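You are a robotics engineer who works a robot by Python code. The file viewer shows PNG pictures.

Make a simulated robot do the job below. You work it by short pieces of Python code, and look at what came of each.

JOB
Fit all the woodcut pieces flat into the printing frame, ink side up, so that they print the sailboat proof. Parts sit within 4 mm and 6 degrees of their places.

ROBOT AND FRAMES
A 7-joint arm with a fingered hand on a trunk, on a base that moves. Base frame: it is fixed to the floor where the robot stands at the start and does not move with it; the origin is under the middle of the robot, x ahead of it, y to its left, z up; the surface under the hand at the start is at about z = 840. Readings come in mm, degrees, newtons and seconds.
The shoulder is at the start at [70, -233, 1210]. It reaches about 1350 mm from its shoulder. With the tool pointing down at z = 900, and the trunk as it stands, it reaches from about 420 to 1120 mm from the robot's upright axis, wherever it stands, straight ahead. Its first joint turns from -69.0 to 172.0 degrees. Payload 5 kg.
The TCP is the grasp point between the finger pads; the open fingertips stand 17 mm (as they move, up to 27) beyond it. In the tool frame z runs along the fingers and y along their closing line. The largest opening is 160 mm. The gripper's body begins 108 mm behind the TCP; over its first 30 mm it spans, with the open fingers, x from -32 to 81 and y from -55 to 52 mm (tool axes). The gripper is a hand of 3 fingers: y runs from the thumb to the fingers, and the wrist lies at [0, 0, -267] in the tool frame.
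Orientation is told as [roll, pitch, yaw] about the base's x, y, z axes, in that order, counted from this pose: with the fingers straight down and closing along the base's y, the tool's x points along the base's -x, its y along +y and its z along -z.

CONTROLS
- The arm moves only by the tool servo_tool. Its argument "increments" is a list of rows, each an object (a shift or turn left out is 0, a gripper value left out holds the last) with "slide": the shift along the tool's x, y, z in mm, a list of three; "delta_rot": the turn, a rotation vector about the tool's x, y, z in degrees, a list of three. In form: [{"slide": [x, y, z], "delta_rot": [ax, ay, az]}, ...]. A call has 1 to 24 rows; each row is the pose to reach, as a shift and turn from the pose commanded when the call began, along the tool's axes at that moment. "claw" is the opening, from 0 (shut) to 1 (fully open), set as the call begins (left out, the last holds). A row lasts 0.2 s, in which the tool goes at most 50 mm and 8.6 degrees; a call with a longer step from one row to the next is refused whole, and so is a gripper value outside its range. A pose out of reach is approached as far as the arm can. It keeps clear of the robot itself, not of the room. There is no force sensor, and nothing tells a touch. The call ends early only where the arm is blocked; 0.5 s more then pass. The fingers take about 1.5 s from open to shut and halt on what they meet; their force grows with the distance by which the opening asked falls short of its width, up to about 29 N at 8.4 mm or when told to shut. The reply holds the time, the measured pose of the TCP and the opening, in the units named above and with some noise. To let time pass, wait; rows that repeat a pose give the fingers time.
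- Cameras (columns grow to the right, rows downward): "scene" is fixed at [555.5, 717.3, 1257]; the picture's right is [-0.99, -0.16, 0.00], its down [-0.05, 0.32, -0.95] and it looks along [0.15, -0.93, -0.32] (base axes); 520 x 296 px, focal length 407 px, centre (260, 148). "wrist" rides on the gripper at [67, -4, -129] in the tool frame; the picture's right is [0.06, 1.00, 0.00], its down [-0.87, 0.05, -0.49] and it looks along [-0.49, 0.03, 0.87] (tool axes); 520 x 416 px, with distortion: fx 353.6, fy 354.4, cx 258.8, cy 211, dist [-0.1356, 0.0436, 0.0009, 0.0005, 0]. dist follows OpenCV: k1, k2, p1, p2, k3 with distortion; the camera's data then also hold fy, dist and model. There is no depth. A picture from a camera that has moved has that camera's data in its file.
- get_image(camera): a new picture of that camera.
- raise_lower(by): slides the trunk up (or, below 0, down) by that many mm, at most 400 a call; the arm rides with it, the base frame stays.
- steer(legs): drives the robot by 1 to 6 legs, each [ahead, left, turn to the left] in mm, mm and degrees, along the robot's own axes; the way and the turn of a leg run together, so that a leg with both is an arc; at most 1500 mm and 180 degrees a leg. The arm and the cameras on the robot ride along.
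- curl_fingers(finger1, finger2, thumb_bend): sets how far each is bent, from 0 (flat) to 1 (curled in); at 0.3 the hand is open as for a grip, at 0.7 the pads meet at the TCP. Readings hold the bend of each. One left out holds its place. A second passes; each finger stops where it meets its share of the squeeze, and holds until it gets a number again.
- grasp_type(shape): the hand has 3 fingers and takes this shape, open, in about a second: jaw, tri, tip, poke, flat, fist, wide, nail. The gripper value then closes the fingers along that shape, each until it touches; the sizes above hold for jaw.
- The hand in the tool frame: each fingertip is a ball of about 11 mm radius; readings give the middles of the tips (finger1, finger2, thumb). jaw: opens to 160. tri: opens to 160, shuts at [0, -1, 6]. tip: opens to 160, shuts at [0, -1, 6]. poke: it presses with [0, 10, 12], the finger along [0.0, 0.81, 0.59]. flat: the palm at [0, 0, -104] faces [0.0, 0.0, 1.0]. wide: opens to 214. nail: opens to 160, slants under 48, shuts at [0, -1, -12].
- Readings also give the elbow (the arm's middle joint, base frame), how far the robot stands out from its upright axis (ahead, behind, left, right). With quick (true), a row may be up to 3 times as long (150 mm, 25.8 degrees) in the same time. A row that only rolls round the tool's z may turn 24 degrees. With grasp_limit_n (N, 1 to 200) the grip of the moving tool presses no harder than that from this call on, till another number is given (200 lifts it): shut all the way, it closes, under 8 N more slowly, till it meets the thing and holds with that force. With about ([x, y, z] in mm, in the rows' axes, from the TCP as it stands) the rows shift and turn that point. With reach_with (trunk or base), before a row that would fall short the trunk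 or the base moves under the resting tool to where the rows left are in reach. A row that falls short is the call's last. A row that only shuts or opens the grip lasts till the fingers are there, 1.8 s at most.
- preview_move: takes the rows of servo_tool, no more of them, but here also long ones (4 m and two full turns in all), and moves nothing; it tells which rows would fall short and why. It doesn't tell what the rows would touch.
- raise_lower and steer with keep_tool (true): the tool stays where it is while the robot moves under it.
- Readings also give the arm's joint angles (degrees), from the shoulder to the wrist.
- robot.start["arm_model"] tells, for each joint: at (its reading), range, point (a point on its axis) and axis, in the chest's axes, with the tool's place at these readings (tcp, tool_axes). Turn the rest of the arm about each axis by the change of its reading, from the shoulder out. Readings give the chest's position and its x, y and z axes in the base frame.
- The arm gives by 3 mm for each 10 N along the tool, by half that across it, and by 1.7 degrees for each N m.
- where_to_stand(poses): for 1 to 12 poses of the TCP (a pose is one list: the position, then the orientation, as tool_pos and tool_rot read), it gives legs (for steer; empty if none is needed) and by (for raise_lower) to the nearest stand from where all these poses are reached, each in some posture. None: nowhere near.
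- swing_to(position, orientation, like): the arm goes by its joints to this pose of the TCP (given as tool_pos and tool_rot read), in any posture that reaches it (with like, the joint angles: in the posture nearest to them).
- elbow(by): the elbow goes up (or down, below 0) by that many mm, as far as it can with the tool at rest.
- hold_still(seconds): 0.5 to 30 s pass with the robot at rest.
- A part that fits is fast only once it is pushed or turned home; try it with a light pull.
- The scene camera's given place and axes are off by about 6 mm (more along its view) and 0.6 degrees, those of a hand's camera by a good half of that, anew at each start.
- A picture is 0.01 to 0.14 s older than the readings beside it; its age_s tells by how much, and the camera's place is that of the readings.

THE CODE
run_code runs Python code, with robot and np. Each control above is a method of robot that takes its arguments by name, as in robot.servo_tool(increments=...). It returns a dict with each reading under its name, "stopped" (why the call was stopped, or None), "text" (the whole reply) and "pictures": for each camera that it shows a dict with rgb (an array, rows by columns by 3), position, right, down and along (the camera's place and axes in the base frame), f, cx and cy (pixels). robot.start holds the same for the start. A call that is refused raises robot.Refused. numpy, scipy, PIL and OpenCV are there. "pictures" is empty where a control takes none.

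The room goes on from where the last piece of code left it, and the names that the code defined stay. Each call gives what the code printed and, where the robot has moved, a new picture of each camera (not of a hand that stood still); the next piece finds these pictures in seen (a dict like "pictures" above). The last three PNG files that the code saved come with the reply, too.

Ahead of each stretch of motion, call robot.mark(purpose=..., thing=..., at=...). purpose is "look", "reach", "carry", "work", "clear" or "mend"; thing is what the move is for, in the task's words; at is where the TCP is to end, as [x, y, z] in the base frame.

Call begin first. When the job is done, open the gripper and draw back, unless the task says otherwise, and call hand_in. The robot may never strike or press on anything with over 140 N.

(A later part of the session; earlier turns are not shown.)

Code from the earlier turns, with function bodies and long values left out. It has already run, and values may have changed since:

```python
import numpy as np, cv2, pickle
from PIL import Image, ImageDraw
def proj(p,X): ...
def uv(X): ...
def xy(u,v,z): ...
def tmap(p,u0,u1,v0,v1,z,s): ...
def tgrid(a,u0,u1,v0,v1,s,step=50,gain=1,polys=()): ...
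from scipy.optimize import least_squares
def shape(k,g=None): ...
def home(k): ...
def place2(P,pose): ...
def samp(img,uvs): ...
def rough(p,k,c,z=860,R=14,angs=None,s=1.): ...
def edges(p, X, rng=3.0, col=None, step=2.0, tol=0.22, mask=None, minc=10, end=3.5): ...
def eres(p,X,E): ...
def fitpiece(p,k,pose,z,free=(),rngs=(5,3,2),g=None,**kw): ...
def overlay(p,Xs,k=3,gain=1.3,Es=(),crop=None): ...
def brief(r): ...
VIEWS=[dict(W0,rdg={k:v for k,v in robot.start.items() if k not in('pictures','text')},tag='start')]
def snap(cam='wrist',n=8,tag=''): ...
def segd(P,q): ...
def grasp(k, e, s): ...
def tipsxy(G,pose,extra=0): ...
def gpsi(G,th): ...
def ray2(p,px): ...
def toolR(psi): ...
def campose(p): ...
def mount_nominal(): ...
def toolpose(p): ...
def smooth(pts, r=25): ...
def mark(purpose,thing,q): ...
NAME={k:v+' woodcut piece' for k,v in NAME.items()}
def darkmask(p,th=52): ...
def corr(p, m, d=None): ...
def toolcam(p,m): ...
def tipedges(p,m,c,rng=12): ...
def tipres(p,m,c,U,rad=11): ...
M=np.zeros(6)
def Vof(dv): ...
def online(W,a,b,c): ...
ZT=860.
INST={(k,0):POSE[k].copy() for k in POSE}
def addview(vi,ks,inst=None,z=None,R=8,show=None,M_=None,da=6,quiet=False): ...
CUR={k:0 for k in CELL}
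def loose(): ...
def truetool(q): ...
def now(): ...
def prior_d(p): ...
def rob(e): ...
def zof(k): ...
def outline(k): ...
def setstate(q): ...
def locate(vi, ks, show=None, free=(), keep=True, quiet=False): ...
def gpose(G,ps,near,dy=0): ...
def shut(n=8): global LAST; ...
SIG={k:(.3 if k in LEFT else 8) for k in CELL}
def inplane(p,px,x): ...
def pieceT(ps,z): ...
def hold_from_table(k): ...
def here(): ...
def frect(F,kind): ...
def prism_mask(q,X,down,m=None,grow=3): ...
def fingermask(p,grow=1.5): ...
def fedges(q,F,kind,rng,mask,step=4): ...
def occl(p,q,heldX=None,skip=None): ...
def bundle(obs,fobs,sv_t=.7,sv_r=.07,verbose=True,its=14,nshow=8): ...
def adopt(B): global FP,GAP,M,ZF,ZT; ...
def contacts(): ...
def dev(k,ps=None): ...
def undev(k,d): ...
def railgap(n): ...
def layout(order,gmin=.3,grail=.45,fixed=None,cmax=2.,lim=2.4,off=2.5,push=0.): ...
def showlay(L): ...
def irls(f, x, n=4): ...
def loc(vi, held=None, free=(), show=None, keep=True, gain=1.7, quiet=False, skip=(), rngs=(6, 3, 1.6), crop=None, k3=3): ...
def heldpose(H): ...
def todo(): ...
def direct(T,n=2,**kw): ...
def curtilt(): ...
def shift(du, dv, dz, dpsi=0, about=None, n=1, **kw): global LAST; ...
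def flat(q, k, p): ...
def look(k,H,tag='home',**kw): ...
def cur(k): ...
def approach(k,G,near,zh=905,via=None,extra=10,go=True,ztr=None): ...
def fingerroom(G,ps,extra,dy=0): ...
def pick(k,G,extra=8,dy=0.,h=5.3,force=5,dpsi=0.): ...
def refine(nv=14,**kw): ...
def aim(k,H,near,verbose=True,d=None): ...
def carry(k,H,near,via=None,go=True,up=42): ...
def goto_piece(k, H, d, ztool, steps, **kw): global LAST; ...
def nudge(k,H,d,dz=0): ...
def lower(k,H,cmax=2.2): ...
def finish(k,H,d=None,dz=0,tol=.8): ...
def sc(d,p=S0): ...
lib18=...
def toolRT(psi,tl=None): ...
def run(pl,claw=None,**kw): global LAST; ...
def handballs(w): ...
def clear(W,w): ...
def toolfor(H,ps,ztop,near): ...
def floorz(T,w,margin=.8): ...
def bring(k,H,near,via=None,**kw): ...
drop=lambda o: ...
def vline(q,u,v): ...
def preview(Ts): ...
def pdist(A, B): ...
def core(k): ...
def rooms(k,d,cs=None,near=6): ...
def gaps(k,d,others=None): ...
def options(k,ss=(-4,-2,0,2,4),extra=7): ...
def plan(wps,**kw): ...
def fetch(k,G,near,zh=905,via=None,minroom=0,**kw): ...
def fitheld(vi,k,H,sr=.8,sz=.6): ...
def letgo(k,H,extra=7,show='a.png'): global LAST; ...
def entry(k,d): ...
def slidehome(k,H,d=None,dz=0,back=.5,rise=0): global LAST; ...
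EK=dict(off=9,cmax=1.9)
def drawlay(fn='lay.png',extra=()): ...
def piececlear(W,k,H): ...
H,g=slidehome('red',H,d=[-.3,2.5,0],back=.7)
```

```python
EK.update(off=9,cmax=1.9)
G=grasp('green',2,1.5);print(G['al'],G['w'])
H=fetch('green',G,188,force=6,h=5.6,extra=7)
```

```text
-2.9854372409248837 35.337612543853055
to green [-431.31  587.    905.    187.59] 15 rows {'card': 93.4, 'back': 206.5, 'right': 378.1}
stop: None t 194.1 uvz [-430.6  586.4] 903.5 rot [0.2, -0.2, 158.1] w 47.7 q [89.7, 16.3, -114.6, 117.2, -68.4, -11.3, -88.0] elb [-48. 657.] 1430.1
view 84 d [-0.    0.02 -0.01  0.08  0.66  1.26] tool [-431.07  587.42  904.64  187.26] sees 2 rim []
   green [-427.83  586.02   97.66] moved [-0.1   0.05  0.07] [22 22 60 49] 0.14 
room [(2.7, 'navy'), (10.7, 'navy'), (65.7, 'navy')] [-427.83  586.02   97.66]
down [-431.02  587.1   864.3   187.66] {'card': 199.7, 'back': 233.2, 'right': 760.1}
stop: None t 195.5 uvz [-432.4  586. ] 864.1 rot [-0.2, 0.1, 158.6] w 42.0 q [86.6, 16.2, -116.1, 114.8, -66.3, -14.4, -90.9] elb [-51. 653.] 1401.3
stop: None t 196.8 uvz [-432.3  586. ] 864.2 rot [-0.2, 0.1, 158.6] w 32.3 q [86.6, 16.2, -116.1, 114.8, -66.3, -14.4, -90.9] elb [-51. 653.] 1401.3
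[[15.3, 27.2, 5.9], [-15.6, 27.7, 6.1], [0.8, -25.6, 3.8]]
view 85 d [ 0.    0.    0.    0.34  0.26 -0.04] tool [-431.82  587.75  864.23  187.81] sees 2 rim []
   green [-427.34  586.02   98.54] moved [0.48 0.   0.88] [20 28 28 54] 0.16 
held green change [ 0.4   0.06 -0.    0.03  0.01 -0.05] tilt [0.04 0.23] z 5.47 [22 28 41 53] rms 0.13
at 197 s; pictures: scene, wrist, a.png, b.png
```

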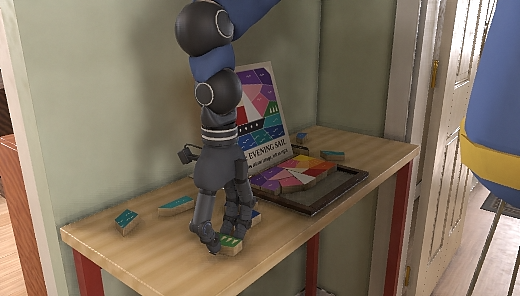

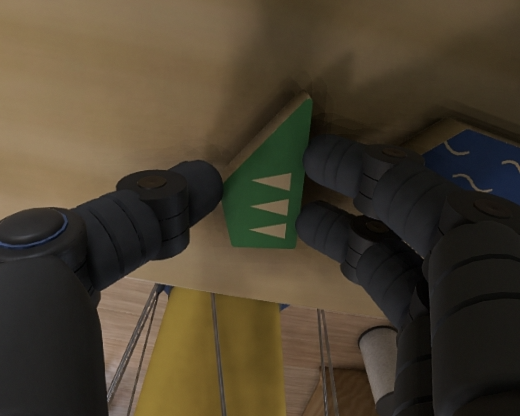

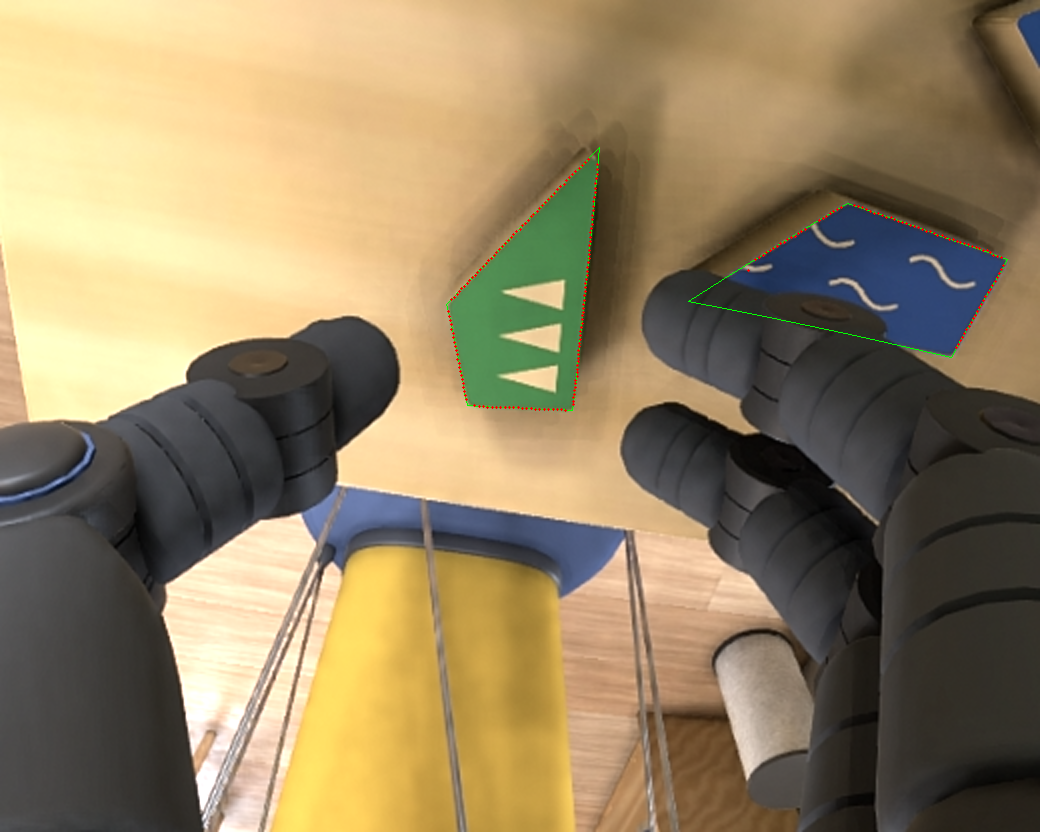

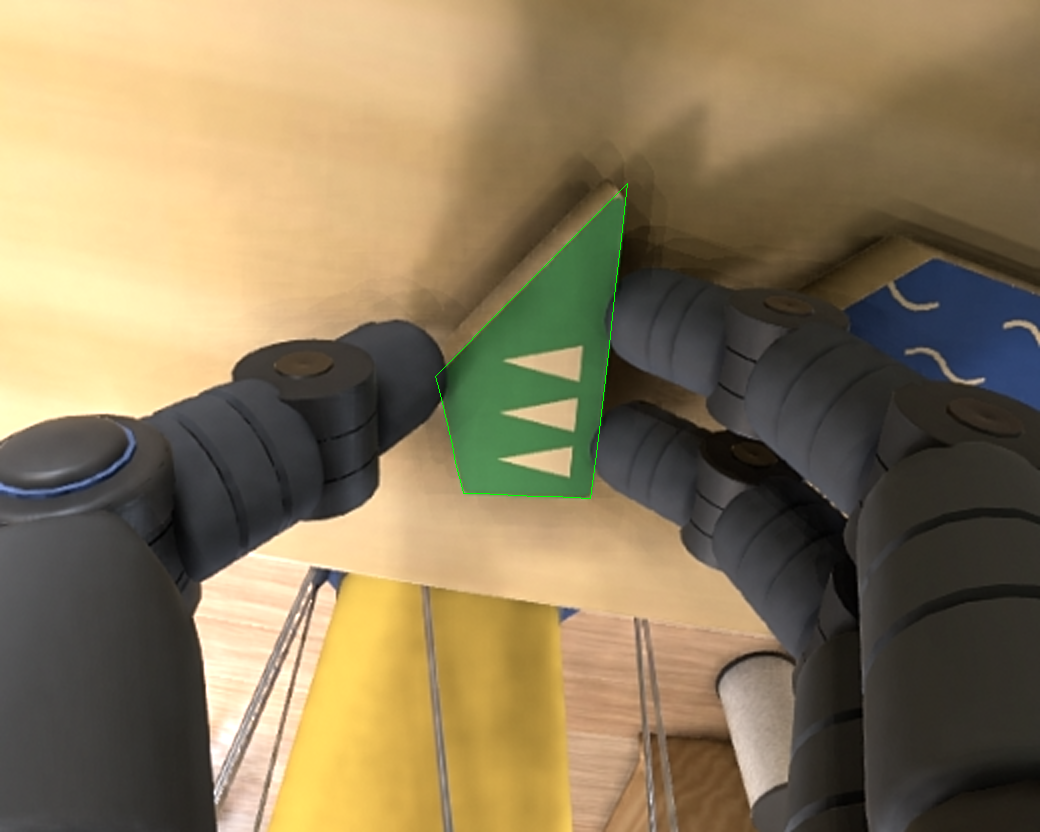

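```python
H=bring('green',H,90)
```

```text
aim green final [-0.56  1.33 -0.  ] entry [ 0.79 -5.87  0.  ] room 1.92 drop 12.8 z 883.0
carry [-186.16  615.22  894.14   89.11] 16 rows {'card': 104.2, 'back': 218.2, 'right': 499.1} at place {'card': 92.6, 'back': 209.7, 'right': 500.4}
stop: None t 200.5 uvz [-186.7  613.7] 894.6 rot [0.1, -0.1, 60.2] w 31.3 q [87.3, 44.7, -113.9, 121.4, -68.6, -14.9, -14.5] elb [197. 530.] 1416.2
held green change [-0.57 -0.12 -0.05  0.05 -0.45  0.35] tilt [ 0.15 -0.34] z 5.81 [24 28 25 61] rms 0.13
view 86 d [ 0.03  0.07  0.01  0.29  0.11 -0.6 ] tool [-186.72  615.01  893.9    89.37] sees 8 rim [-0.1, 0.0, -0.5, -0.1]
piece [ 0.25 -5.8   0.31] above 23.43 {'white': 4.33, 'pink': 2.22, 'left': 1.3} rpy [ 0.18 -0.07 60.17]
aim green final [-0.56  1.33 -0.  ] entry [ 0.79 -5.87  0.  ] room 1.91 drop 12.5 z 883.0
stop: None t 201.6 uvz [-185.   613.3] 882.8 rot [0.2, -0.2, 59.6] w 31.3 q [86.3, 44.7, -114.1, 120.6, -68.0, -15.6, -15.0] elb [196. 531.] 1408.3
held green change [-0.16  0.12 -0.03 -0.06 -0.01 -0.05] tilt [ 0.03 -0.5 ] z 5.76 [24 28 23 61] rms 0.15
view 87 d [-0.02  0.07  0.07  0.64  0.01  0.23] tool [-185.    614.97  882.86   88.88] sees 8 rim [-0.1, 0.0, -0.4, -0.0]
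piece [ 1.89 -5.85 -0.16] above 12.45 {'white': 3.25, 'pink': 1.16, 'left': 2.99} rpy [ 0.23 -0.1  59.68]
   z over plan -0.11
at 202 s; pictures: scene, wrist, a.png
```

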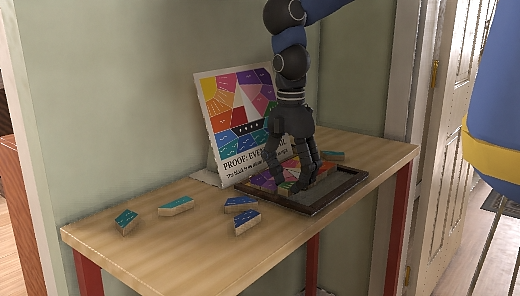

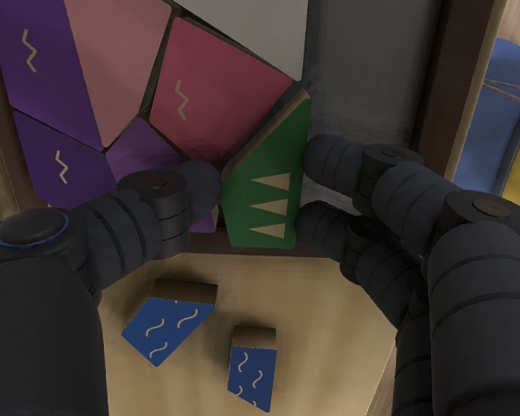

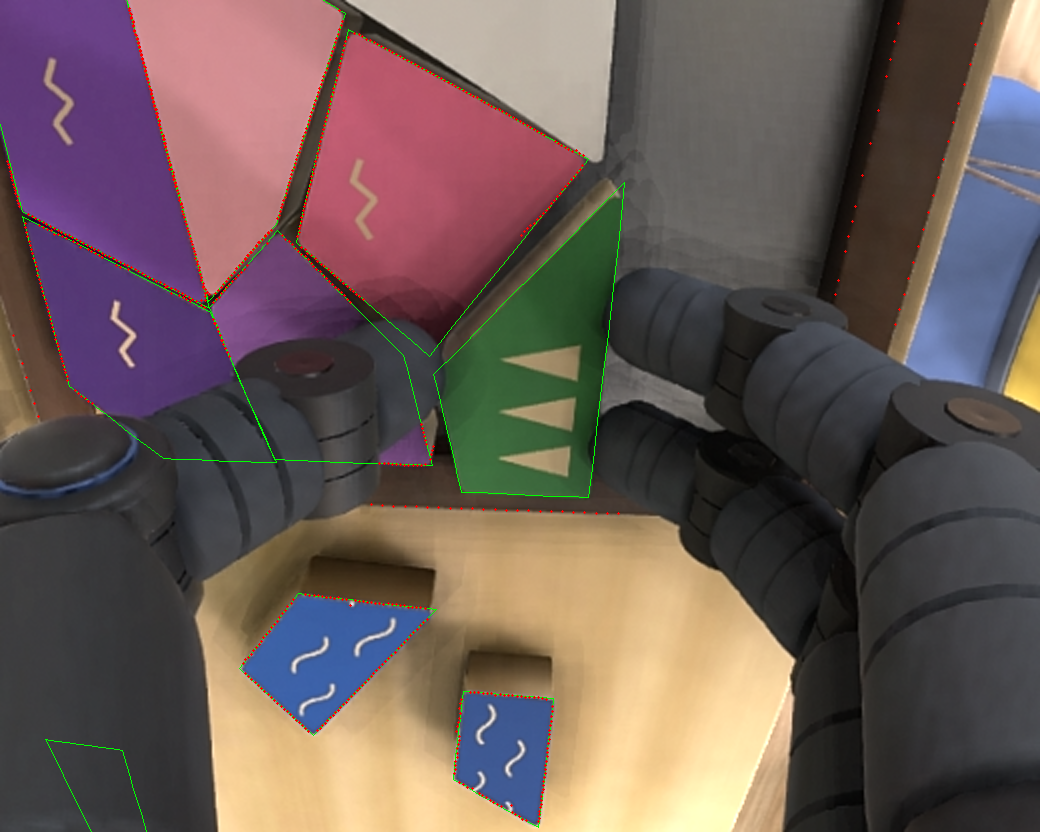

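```python
for j,d in (('pink',[0,1.3,1]),):
    INST[(j,CUR[j]+1)]=undev(j,np.array(d,float));CUR[j]+=1
H,g=slidehome('green',H,d=[0,2.4,0],back=.6)
```

```text
stop: None t 203.3 uvz [-188.2  620.3] 883.2 rot [0.2, -0.2, 59.6] w 30.9 q [86.3, 44.3, -113.8, 119.7, -68.0, -15.2, -15.3] elb [193. 533.] 1408.4
held green change [-0.22 -0.03 -0.01  0.02  0.03 -0.03] tilt [ 0.06 -0.72] z 5.73 [24 28 23 61] rms 0.15
view 88 d [ 0.04  0.05  0.02  0.92 -0.35  0.3 ] tool [-187.24  622.5   882.89   88.89] sees 8 rim [-0.3, -0.0, -0.6, 0.0]
   pink [-150.97  637.64    0.79] moved [ 0.92 -0.2  -0.04] [52 25  0 65] 0.11 
piece [-0.36  1.6  -0.13] above 12.51 {'white': 5.8, 'ltpurple': 0.65, 'pink': 0.67, 'left': 0.74} rpy [ 0.26 -0.15 59.69]
{'yellow': [1.1, 0.8, 0.2], 'pinkray': [0.7, 1.1, 0.2], 'dkpurple': [-0.4, 0.8, 0.1], 'purple': [-0.3, 1.0, 0.3], 'ltorange': [0.6, 1.3, 0.3], 'dkorange': [-0.0, 1.7, 0.1], 'cream': [1.6, 1.0, 0.1], 'ltpink': [1.2, 1.7, 0.3], 'white': [0.3, -2.6, 0.6], 'ltpurple': [0.6, 1.8, 0.0], 'pink': [0.9, 1.1, 1.0], 'redorange': [-0.7, 2.1, 0.2], 'red': [0.4, 1.6, 0.2]}
at 203 s; pictures: scene, wrist, a.png
```

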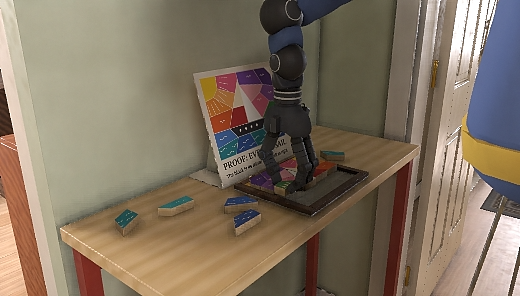

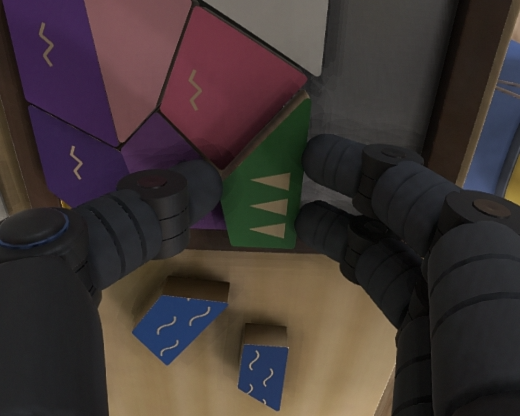

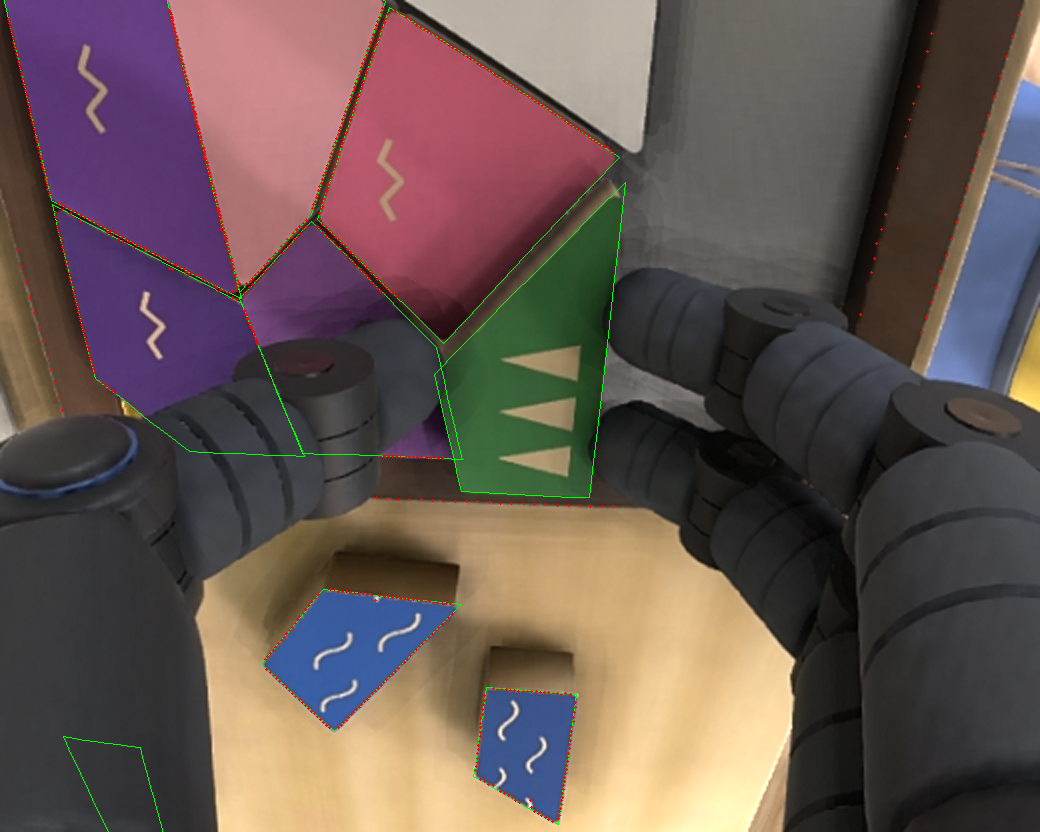

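```python
letgo('green',H)
options('ltblue',ss=(-4,0,4));options('hull',ss=(-30,-24,-18,-12,0,12,18,24,30));options('ltteal',ss=(-4,0,4))
```

```text
view 89 d [ 0.05  0.05  0.01  0.88 -0.38  0.3 ] tool [-187.18  622.57  882.99   88.88] sees 9 rim [-0.2, 0.0, -0.6, 0.1]
   green [-189.15  617.04    1.23] moved [ 0.5  -1.5   1.53] [25 26 51 57] 0.23 
SET green dev [0.14 0.1  1.4 ] let go at [-0.36  1.6  -0.13] kick in tool axes [0.53 1.49] centre in tool [-2.29  3.79  5.73] level {'tilt': [0.2, 0.5], 'dz': -0.1, 'sd': [1.0, 0.8, 0.5], 'rms': 0.19} {'white': 4.86, 'ltpurple': 2.17, 'pink': 1.42, 'left': 0.93}
{'yellow': [1.1, 0.8, 0.2], 'pinkray': [0.7, 1.1, 0.2], 'dkpurple': [-0.4, 0.8, -0.0], 'purple': [-0.3, 1.0, 0.3], 'ltorange': [0.6, 1.3, 0.3], 'dkorange': [-0.0, 1.7, 0.1], 'cream': [1.6, 1.0, 0.1], 'ltpink': [1.2, 1.7, 0.3], 'white': [0.3, -2.6, 0.6], 'ltpurple': [0.6, 1.9, -0.2], 'pink': [1.0, 1.1, 1.0], 'redorange': [-0.7, 2.1, 0.2], 'red': [0.4, 1.6, 0.2], 'green': [0.1, 0.1, 1.4]}
ltblue [196.29 831.89  26.07]
  e0 s-4 w29.9 al8 m10 vd23 pick -64 place -90 [] {'back': 0.1}
  e0 s0 w29.3 al8 m6 vd27 pick -64 place -90 [] {'back': 1.7}
  e2 s-4 w28.8 al-8 m20 vd21 pick 108 place 82 [] {'back': 3.2}
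  e2 s0 w29.3 al-8 m16 vd25 pick 108 place 82 [] {'back': 1.6}
  e2 s4 w29.9 al-8 m12 vd21 pick 108 place 82 [] {'back': -0.0}
hull [ 88.3  792.46  92.69]
  e0 s-30 w23.3 al0 m19 vd15 pick 3 place -90 [] {'card': -30.5}
  e0 s-24 w23.3 al0 m25 vd21 pick 3 place -90 [] {'card': -31.1}
  e0 s-18 w23.3 al0 m31 vd27 pick 3 place -90 [] {'card': -27.0}
  e0 s-12 w23.3 al-0 m37 vd33 pick 3 place -90 [] {'card': -21.5}
  e0 s0 w23.3 al0 m49 vd45 pick 3 place -90 [] {'card': -14.1}
  e0 s12 w23.3 al0 m37 vd33 pick 3 place -90 [] {'card': -14.5}
  e0 s18 w23.3 al0 m31 vd27 pick 3 place -90 [] {'card': -13.8}
  e0 s24 w23.3 al0 m25 vd21 pick 3 place -90 [] {'card': -13.0}
  e0 s30 w23.3 al0 m19 vd15 pick 3 place -90 [] {'card': -12.0}
  e2 s-24 w23.3 al0 m6 vd31 pick 183 place 90 [] {'card': -4.9}
  e2 s-18 w23.3 al0 m12 vd36 pick 183 place 90 [] {'card': -9.8}
  e2 s-12 w23.3 al0 m18 vd40 pick 183 place 90 [] {'card': -12.8}
  e2 s0 w23.3 al0 m30 vd51 pick 183 place 90 [] {'card': -14.1}
  e2 s12 w23.3 al0 m18 vd40 pick 183 place 90 [] {'card': -21.5}
  e2 s18 w23.3 al0 m12 vd36 pick 183 place 90 [] {'card': -27.0, 'back': 6.3}
  e2 s24 w23.3 al0 m6 vd31 pick 183 place 90 [] {'card': -31.1, 'back': 0.4}
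ltteal [-382.87  770.64  174.22]
  e0 s-4 w26.4 al-4 m7 vd35 pick 84 place -90 [] {}
  e0 s0 w26.7 al-4 m11 vd33 pick 84 place -90 [] {}
  e0 s4 w27.0 al-4 m15 vd29 pick 84 place -90 [] {}
  e2 s-4 w27.0 al4 m16 vd28 pick 268 place 94 [] {}
  e2 s0 w26.7 al4 m20 vd27 pick 268 place 94 [] {}
  e2 s4 w26.4 al4 m24 vd23 pick 268 place 94 [] {}
at 204 s; pictures: scene, wrist, a.png
```

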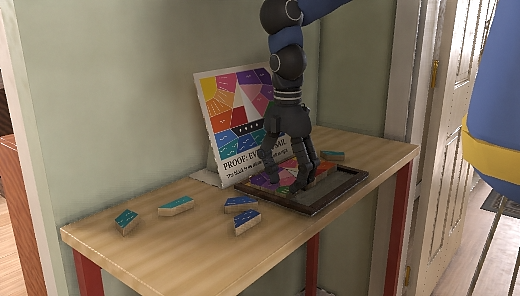

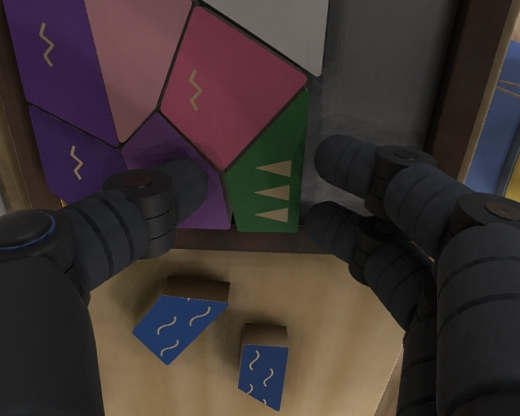

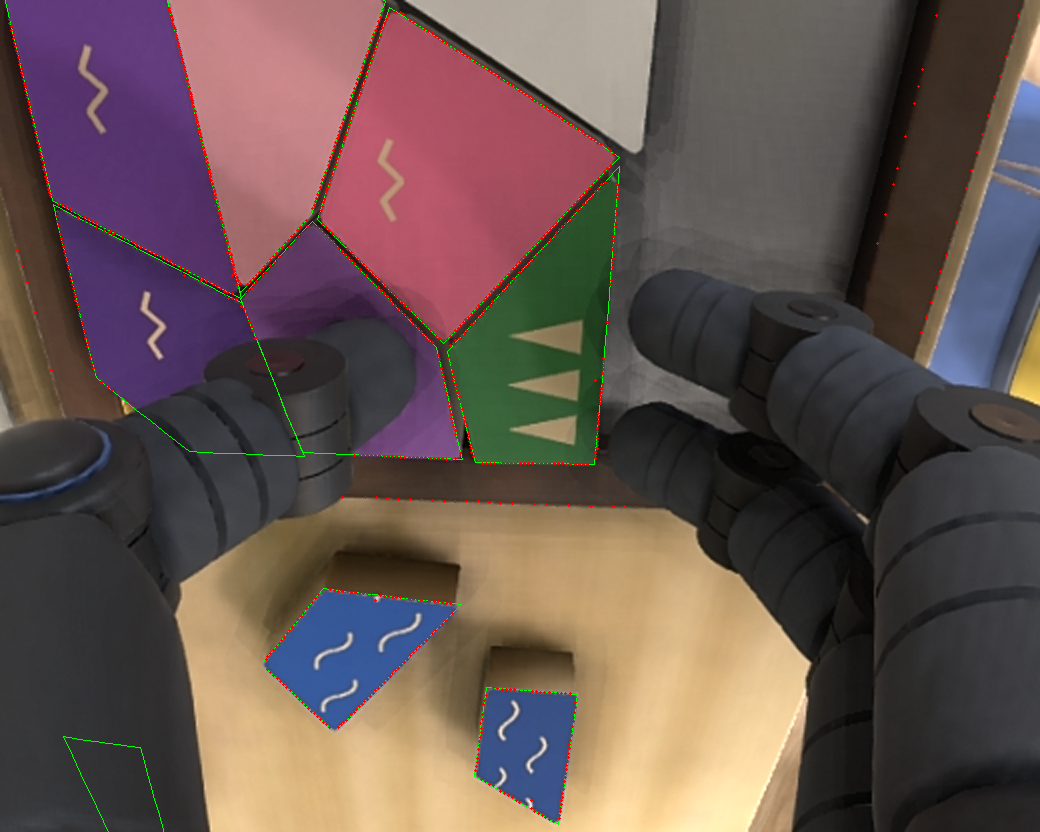

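```python
c18,s18=np.cos(np.radians(18)),np.sin(np.radians(18))
card=np.array([xy(58,767,841),xy(58,767+100*s18,841+100*c18),xy(-50,767+100*s18,841+100*c18),xy(-50,767,841)])
cand=[]
for i,p in enumerate(VIEWS):
    if 'd' not in p: continue
    try:q=corr(p,M,p['d'])
    except Exception as e: continue
    X=np.array([card[0],xy(*cur('hull')[:2],ZT)]);U=proj(q,X);fr=((X-q['position'])@np.array(q['along'])>0).all()
    if fr and (U[0,0]>5)&(U[0,0]<515)&(U[0,1]>5)&(U[0,1]<410):
        m=p.get('mask');cand.append((i,U[0].round(0).tolist(),round(float(np.linalg.norm(card[0]-q['position']))),bool(m[int(U[0,1]),int(U[0,0])]) if m is not None else None))
print(cand)
```

```text
[(0, [97.0, 63.0], 451, False), (1, [73.0, 137.0], 486, False), (6, [395.0, 30.0], 184, False), (7, [409.0, 28.0], 172, False), (8, [400.0, 32.0], 171, False), (9, [399.0, 34.0], 171, False), (10, [401.0, 32.0], 173, False), (11, [402.0, 32.0], 173, False), (12, [373.0, 364.0], 385, False), (14, [340.0, 313.0], 263, False), (15, [345.0, 331.0], 252, False), (16, [341.0, 329.0], 252, False), (17, [341.0, 327.0], 250, False), (18, [341.0, 327.0], 250, False), (31, [104.0, 285.0], 282, False), (32, [79.0, 328.0], 255, True), (39, [26.0, 51.0], 213, False), (40, [10.0, 56.0], 207, False), (41, [22.0, 58.0], 203, False), (42, [22.0, 58.0], 203, False), (43, [23.0, 223.0], 277, True), (51, [352.0, 380.0], 330, False), (52, [356.0, 388.0], 324, False), (53, [356.0, 388.0], 324, False), (74, [482.0, 259.0], 273, True), (75, [491.0, 269.0], 267, True), (76, [481.0, 269.0], 263, True), (77, [480.0, 269.0], 263, True)]
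at 204 s; pictures: none, as the robot has not moved
```

```python
ims=[]
for i in (8,15,41,31):
    p=VIEWS[i];q=corr(p,M,p['d']);U=proj(q,card[:1])[0]
    x0=int(np.clip(U[0]-70,0,380));y0=int(np.clip(U[1]-60,0,296))
    ims.append(overlay(q,[card,outline('hull')],4,1.6,crop=(x0,y0,x0+140,y0+120)))
w_,h_=ims[0].size;im=Image.new('RGB',(2*w_,2*h_))
for i,a in enumerate(ims): im.paste(a,((i%2)*w_,(i//2)*h_))
im.save('a.png');print(im.size)
```

```text
(1120, 960)
at 204 s; pictures: a.png
```

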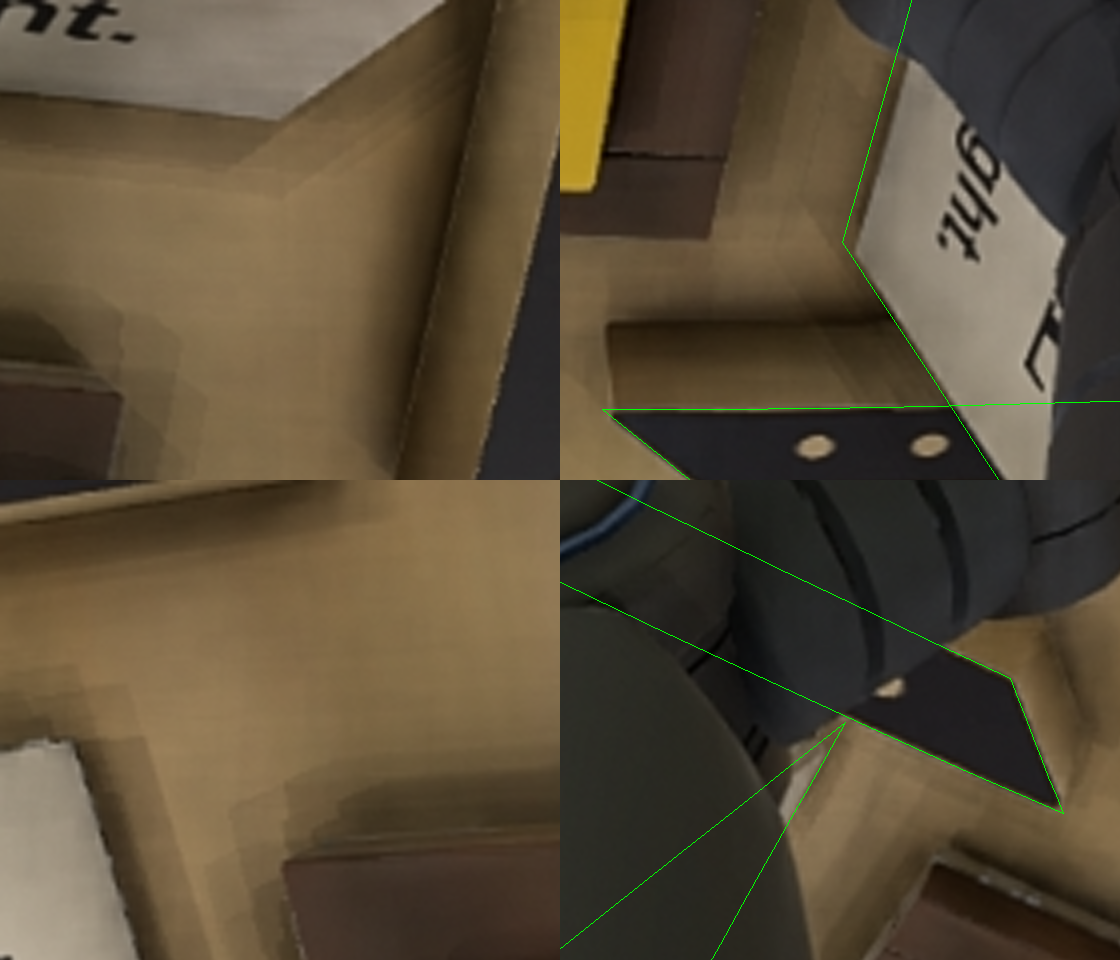

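```python
qs={i:corr(VIEWS[i],M,VIEWS[i]['d']) for i in (8,15)}
def f(x):
    C=xy(x[0],x[1],x[2]);e=xy(0,np.sin(np.radians(x[3])),np.cos(np.radians(x[3])))
    return np.r_[proj(qs[8],C[None])[0]-[399.6,29.6],proj(qs[15],C[None])[0]-[348.6,334.1],proj(qs[8],(C+e*x[4])[None])[0]-[440.8,-.4],proj(qs[15],(C+e*x[5])[None])[0]-[384.6,390.1]]
s=least_squares(f,[57,768,841,18,20,40]);print(s.x,s.fun)
def cardclear(T,w,tl):
    S=handballs(w);X=S[:,:3]@toolRT(T[3],np.array(tl,float)).T+xy(*T[:3]);Y=np.c_[uv(X),X[:,2]];D=Y-s.x[:3]
    n=np.array([0,-c18,s18]);e=np.array([0,s18,c18])
    dc=np.sqrt((np.clip(Y[:,0],-248,s.x[0])-Y[:,0])**2+(np.clip(D@e,0,288)-D@e)**2+(np.clip(D@n,-4,0)-D@n)**2)-S[:,3]
    return dc[30:45].round(1),dc[45:].min().round(1)
for ss in(-27,-30):
  for dp in (0,5):
    for tl in([0,0,0],[0,4,0],[0,-4,0]):
        G=grasp('hull',2,ss);c,psi=gpose(G,cur('hull'),183);print(ss,dp,tl,round(G['m'],1),*cardclear(np.r_[c,ZT+5.5,psi+dp],G['w']+7,tl))
```

```text
[ 55.63 767.81 845.7   17.76  33.1   42.69] [-0.21 -0.18 -0.08  0.12  0.28  0.39  0.51 -0.33]
-27 0 [0, 0, 0] 3.0 [-0.8 -1.8 -1.   0.7  2.6  2.6  5.2  7.9 10.5 13.1 13.1 16.8 20.5 24.2 27.9] 8.2
-27 0 [0, 4, 0] 3.0 [-1.1 -1.7 -0.6  1.6  3.8  3.8  7.1 10.3 13.5 16.7 16.7 21.2 25.8 30.3 34.8] 5.9
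-27 0 [0, -4, 0] 3.0 [-0.6 -1.8 -1.5 -0.1  1.3  1.3  3.3  5.4  7.4  9.4  9.4 12.3 15.2 18.  20.9] 6.9
-27 5 [0, 0, 0] 3.0 [ 0.8  0.6  1.7  3.8  6.   6.   9.  12.1 15.1 18.2 18.2 21.4 24.5 27.7 30.9] 2.4
-27 5 [0, 4, 0] 3.0 [ 0.5  0.6  2.2  4.6  7.2  7.2 10.8 14.5 18.1 21.7 21.7 25.7 29.7 33.7 37.7] 0.7
-27 5 [0, -4, 0] 3.0 [ 1.1  0.6  1.3  3.   4.7  4.7  7.2  9.6 12.1 14.5 14.5 16.9 19.2 21.6 23.9] 5.4
-30 0 [0, 0, 0] -0.0 [ 1.3  0.9  1.8  3.6  5.4  5.4  8.1 10.7 13.3 16.  16.  19.7 23.4 27.1 30.8] 7.2
-30 0 [0, 4, 0] -0.0 [ 1.   0.9  2.2  4.4  6.7  6.7  9.9 13.1 16.3 19.6 19.6 24.1 28.6 33.1 37.7] 6.0
-30 0 [0, -4, 0] -0.0 [ 1.6  0.9  1.4  2.7  4.2  4.2  6.2  8.2 10.3 12.3 12.3 15.1 18.  20.9 23.8] 9.7
-30 5 [0, 0, 0] -0.0 [ 3.1  3.3  4.6  6.7  8.8  8.8 11.9 14.9 18.  21.  21.  24.2 27.4 30.6 33.8] 1.3
-30 5 [0, 4, 0] -0.0 [ 2.8  3.3  5.   7.5 10.  10.  13.7 17.3 21.  24.6 24.6 28.6 32.6 36.6 40.6] 0.8
-30 5 [0, -4, 0] -0.0 [ 3.5  3.3  4.2  5.8  7.5  7.5 10.  12.5 14.9 17.4 17.4 19.7 22.1 24.4 26.8] 5.6
at 204 s; pictures: none, as the robot has not moved
```

```python
exec(lib18[lib18.index('def clear'):lib18.index('def toolfor')].replace('-248,58','-246,56').replace('[0,767,841]','[0,766.5,841]'))
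TL=np.array([2.,0,0])
G=grasp('hull',2,-31);print(G)
c,psi=gpose(G,cur('hull'),183);print(c,psi,clear(np.r_[c,ZT+4.8,psi],G['w']+6),cardclear(np.r_[c,ZT+4.8,psi],G['w']+6,TL))
via=[(92,690,913,178)]
pl=approach('hull',G,183,via=via,go=False,extra=8);print(pl[3].round(0)[-8:]);print([clear(a,42)['card'] for a in pl[3]])
print(preview([pl[3][len(pl[3])//2],pl[3][-1],np.r_[c,ZT+5,psi]]))
```

```text
{'k': 'hull', 'e': 2, 's': -31, 'n': array([ 0., -1.]), 't': array([1., 0.]), 'w': np.float64(23.332131126181523), 'al': np.float64(7.402018167769639e-14), 'm': np.float64(-1.0179244448454625), 'vd': np.float64(27.200862362061095), 'c': array([-31.  ,  -0.72])}
[ 90.48 761.53] 182.6906263350029 {'card': 2.1, 'back': 55.0, 'right': 240.0} (array([ 2.3,  2. ,  2.9,  4.7,  6.6,  6.6,  9.2, 11.9, 14.6, 17.3, 17.3, 20.9, 24.5, 28.1, 31.8]), np.float64(11.6))
to hull [ 90.48 761.53 905.   182.69] 16 rows {'card': 9.9, 'back': 55.0, 'right': 237.6}
[[-13. 665. 913. 145.]
 [ 12. 671. 913. 152.]
 [ 36. 676. 913. 160.]
 [ 60. 682. 913. 168.]
 [ 84. 693. 912. 176.]
 [ 91. 728. 909. 181.]
 [ 91. 752. 906. 182.]
 [ 90. 762. 905. 183.]]
[97.5, 102.3, 98.0, 94.0, 91.0, 89.1, 88.0, 87.8, 85.0, 74.6, 65.4, 59.5, 53.7, 25.8, 12.0, 9.9]
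every row is in reach
fingertips at the last pose, as now bent (base frame): [[620.0, -485.0, 859.0], [593.0, -471.0, 858.0], [635.0, -420.0, 862.0]]
True
at 204 s; pictures: scene, wrist
```

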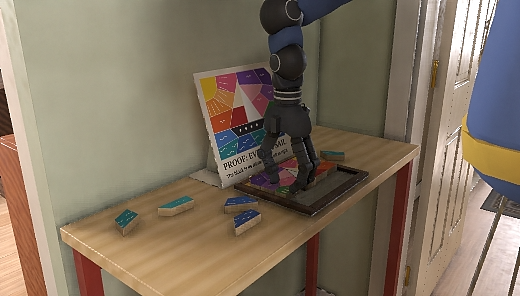

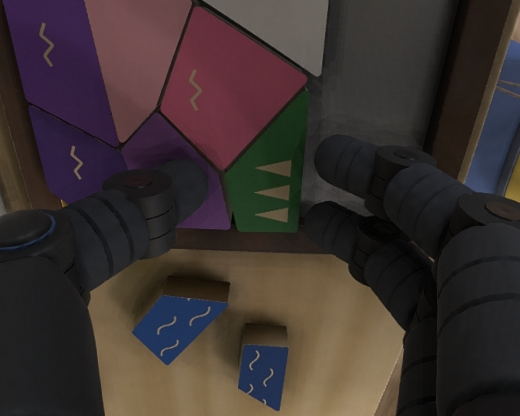

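```python
mark('reach',NAME['hull'],np.r_[c,ZT+5]);run(pl,claw=(G['w']+7)/160)
snap(tag='hover hull');q=loc(len(VIEWS)-1,free=['hull'],show='a.png',k3=2);print(cur('hull'))
card=np.array([xy(56,766.5,841),xy(56,766.5+70*s18,841+70*c18),xy(0,766.5+70*s18,841+70*c18),xy(0,766.5,841)])
overlay(q,[card],2,1.5).save('b.png')
```

```text
stop: None t 208.1 uvz [ 90.9 760.4] 907.3 rot [-1.9, 0.4, 153.7] w 30.5 q [95.8, 59.0, -121.5, 96.5, -62.0, 1.0, -145.8] elb [291. 429.] 1465.6
view 90 d [ 0.03  0.03 -0.03  1.01  0.22  0.16] tool [ 90.47 762.18 906.85 182.85] sees 9 rim [0.1, -0.7, -0.0, 0.6, -0.1]
   hull [ 88.77 792.53  92.53] moved [ 0.47  0.07 -0.16] [104  21  87   0] 0.22 
[ 88.77 792.53  92.53]
at 208 s; pictures: scene, wrist, a.png, b.png
```

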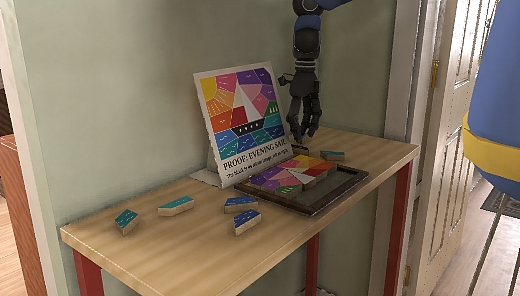

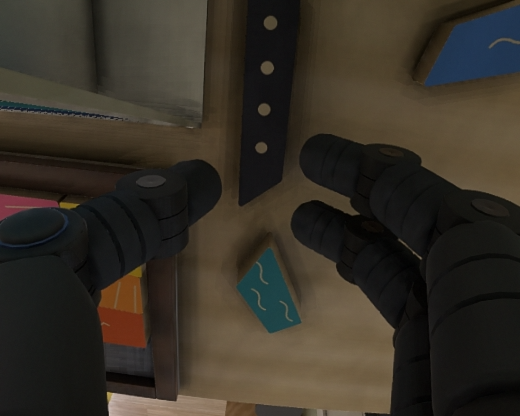

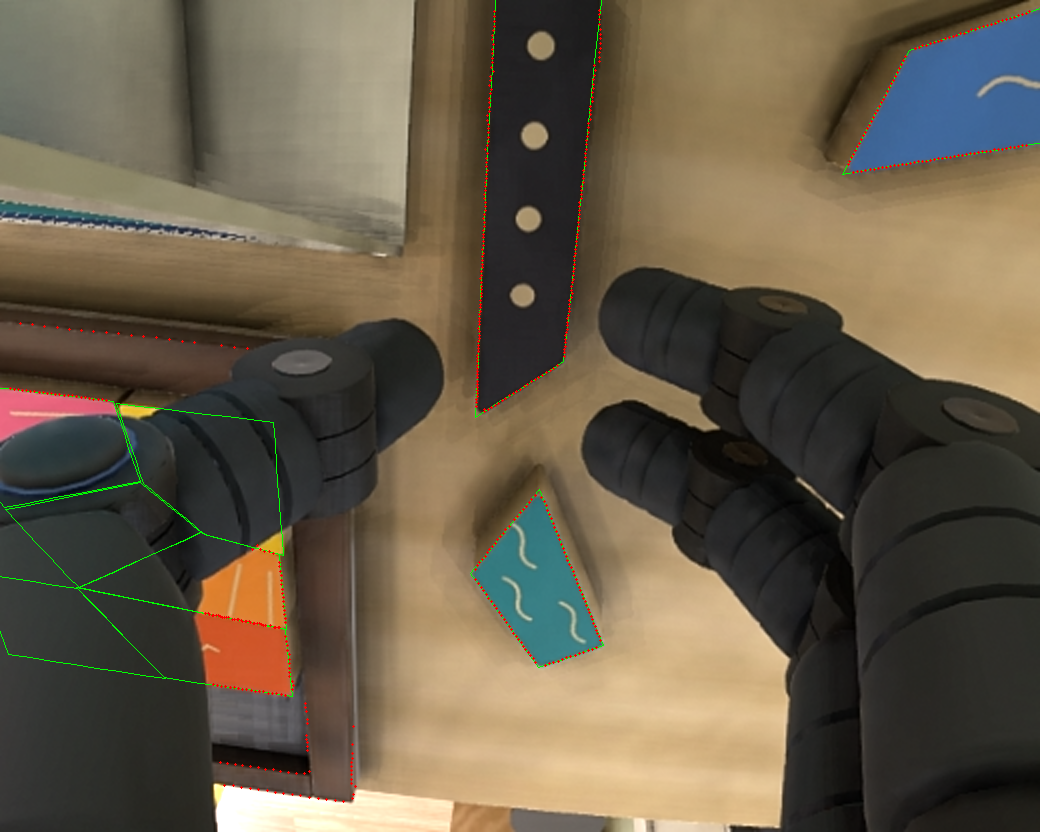

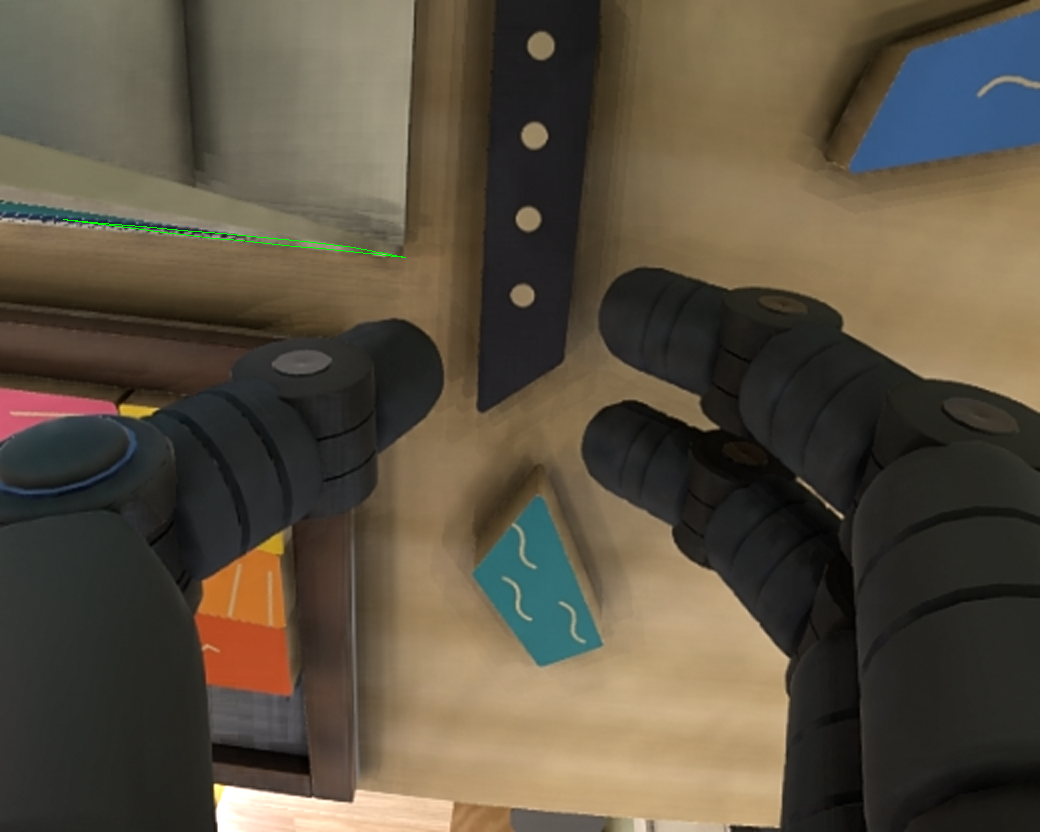

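```python
H=pick('hull',G,extra=7,dy=.2,h=4.6,force=7)
```

```text
down [ 91.46 761.62 863.3  182.53] {'card': 2.1, 'back': 54.5, 'right': 238.9}
stop: None t 209.8 uvz [ 90.1 759.6] 863.4 rot [-2.0, 0.1, 153.2] w 30.5 q [91.9, 57.7, -121.6, 93.8, -58.9, 0.3, -146.4] elb [284. 441.] 1442.6
stop: None t 211.0 uvz [ 90.1 759.6] 863.3 rot [-2.0, 0.1, 153.2] w 20.1 q [91.9, 57.7, -121.6, 93.8, -58.9, 0.3, -146.4] elb [284. 441.] 1442.6
[[15.3, 21.4, 5.9], [-15.2, 20.7, 5.7], [0.5, -21.8, 4.5]]
view 91 d [-0.03  0.03 -0.    0.66 -0.64 -0.53] tool [ 91.03 761.93 862.69 182.46] sees 8 rim [-0.3, -0.8]
   hull [ 88.81 792.21  93.28] moved [ 0.03 -0.33  0.75] [110  23  71   0] 0.16 
held hull change [ 0.41  0.11  0.01 -0.05  0.01 -0.02] tilt [-0.09 -1.55] z 4.01 [110  25  74   0] rms 0.15
at 211 s; pictures: scene, wrist, b.png
```

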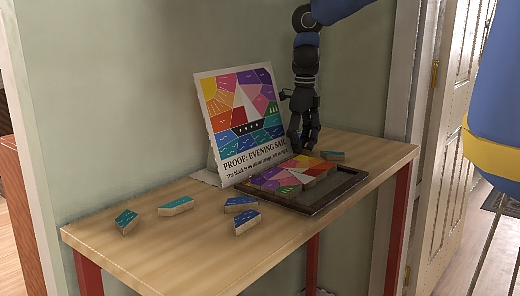

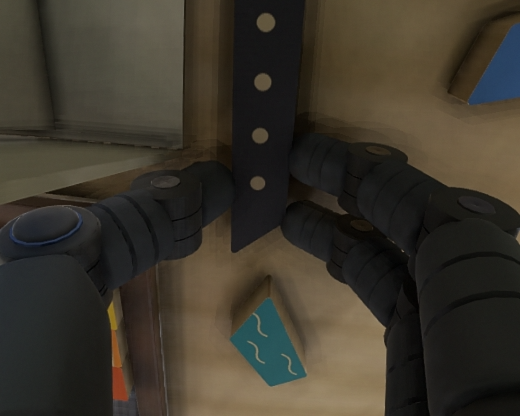

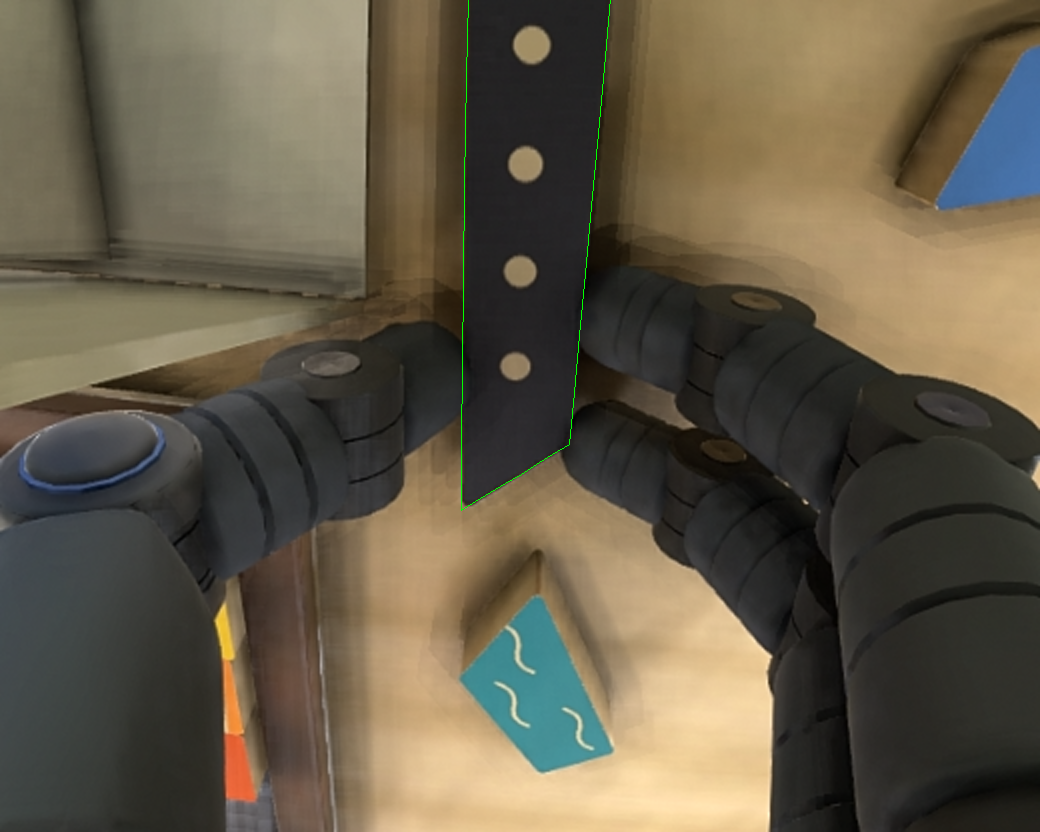

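```python
via=[(92,690,908,172)]
pl=carry('hull',H,90,via=via,go=False);pc=piececlear(pl[3],'hull',H);print(pc,[clear(a,23)['card'] for a in pl[3]])
assert pc[0]>10
H=bring('hull',H,90,via=via)
```

```text
aim hull final [-0.    1.85 -0.  ] entry [ 0.   -4.15  0.  ] room 1.92 drop 13.6 z 882.2
carry [-122.58  586.17  892.68   89.02] 16 rows {'card': 4.6, 'back': 54.6, 'right': 240.6} at place {'card': 125.4, 'back': 243.8, 'right': 435.6}
(np.float64(20.5), np.float64(53.2)) [4.7, 10.7, 23.3, 55.3, 66.7, 75.2, 86.8, 99.3, 103.3, 108.0, 113.6, 120.2, 127.7, 135.0, 137.6, 135.6]
aim hull final [-0.    1.85 -0.  ] entry [ 0.   -4.15  0.  ] room 1.92 drop 13.6 z 882.2
carry [-122.58  586.17  892.68   89.02] 16 rows {'card': 4.6, 'back': 54.6, 'right': 240.6} at place {'card': 125.4, 'back': 243.8, 'right': 435.6}
stop: None t 214.8 uvz [-122.6  583.2] 894.0 rot [-1.8, -0.2, 59.8] w 19.9 q [89.7, 53.0, -117.1, 126.6, -67.0, -18.0, -18.2] elb [256. 476.] 1422.2
held hull change [ 0.32  0.26 -0.03 -0.37 -0.14  0.54] tilt [-0.35 -1.23] z 4.55 [83 25 79  0] rms 0.17
view 92 d [-0.08  0.02  0.02  0.44 -0.05  0.81] tool [-122.76  585.16  894.01   88.97] sees 12 rim [0.3, -0.8, -0.1, 0.1]
   red [-65.19 623.28   0.04] moved [0.01 0.42 0.04] [44 42 38  0] 1.22 WEAK
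piece [-0.52 -4.99 -0.04] above 24.77 {'white': 2.87} rpy [-1.87 -0.1  59.77]
aim hull final [-0.    1.85 -0.  ] entry [ 0. -4.  0.] room 1.91 drop 13.0 z 882.2
stop: None t 216.0 uvz [-121.9  584.8] 882.4 rot [-1.7, -0.2, 59.8] w 19.9 q [88.6, 52.8, -117.2, 125.7, -66.2, -18.8, -19.1] elb [254. 475.] 1414.6
held hull change [ 0.3  -0.11  0.05 -0.02  0.04  0.11] tilt [-0.24 -0.93] z 4.66 [76 25 79  0] rms 0.22
view 93 d [-0.11  0.   -0.01  0.1   0.56  0.74] tool [-122.45  586.33  882.29   89.01] sees 12 rim [0.4, -0.9, 0.0, 0.1]
   pink [-153.46  637.56    0.95] moved [-2.5  -0.03  0.17] [ 0  3 33  0] 0.39 WEAK
   red [-65.13 623.35  -0.01] moved [ 0.08  0.5  -0.01] [47 44 52  0] 0.97 WEAK
piece [-0.26 -3.78 -0.04] above 12.94 {'white': 1.7, 'green': 5.34, 'red': 5.98} rpy [-1.85 -0.11 59.81]
   z over plan 0.07
at 216 s; pictures: scene, wrist, a.png
```

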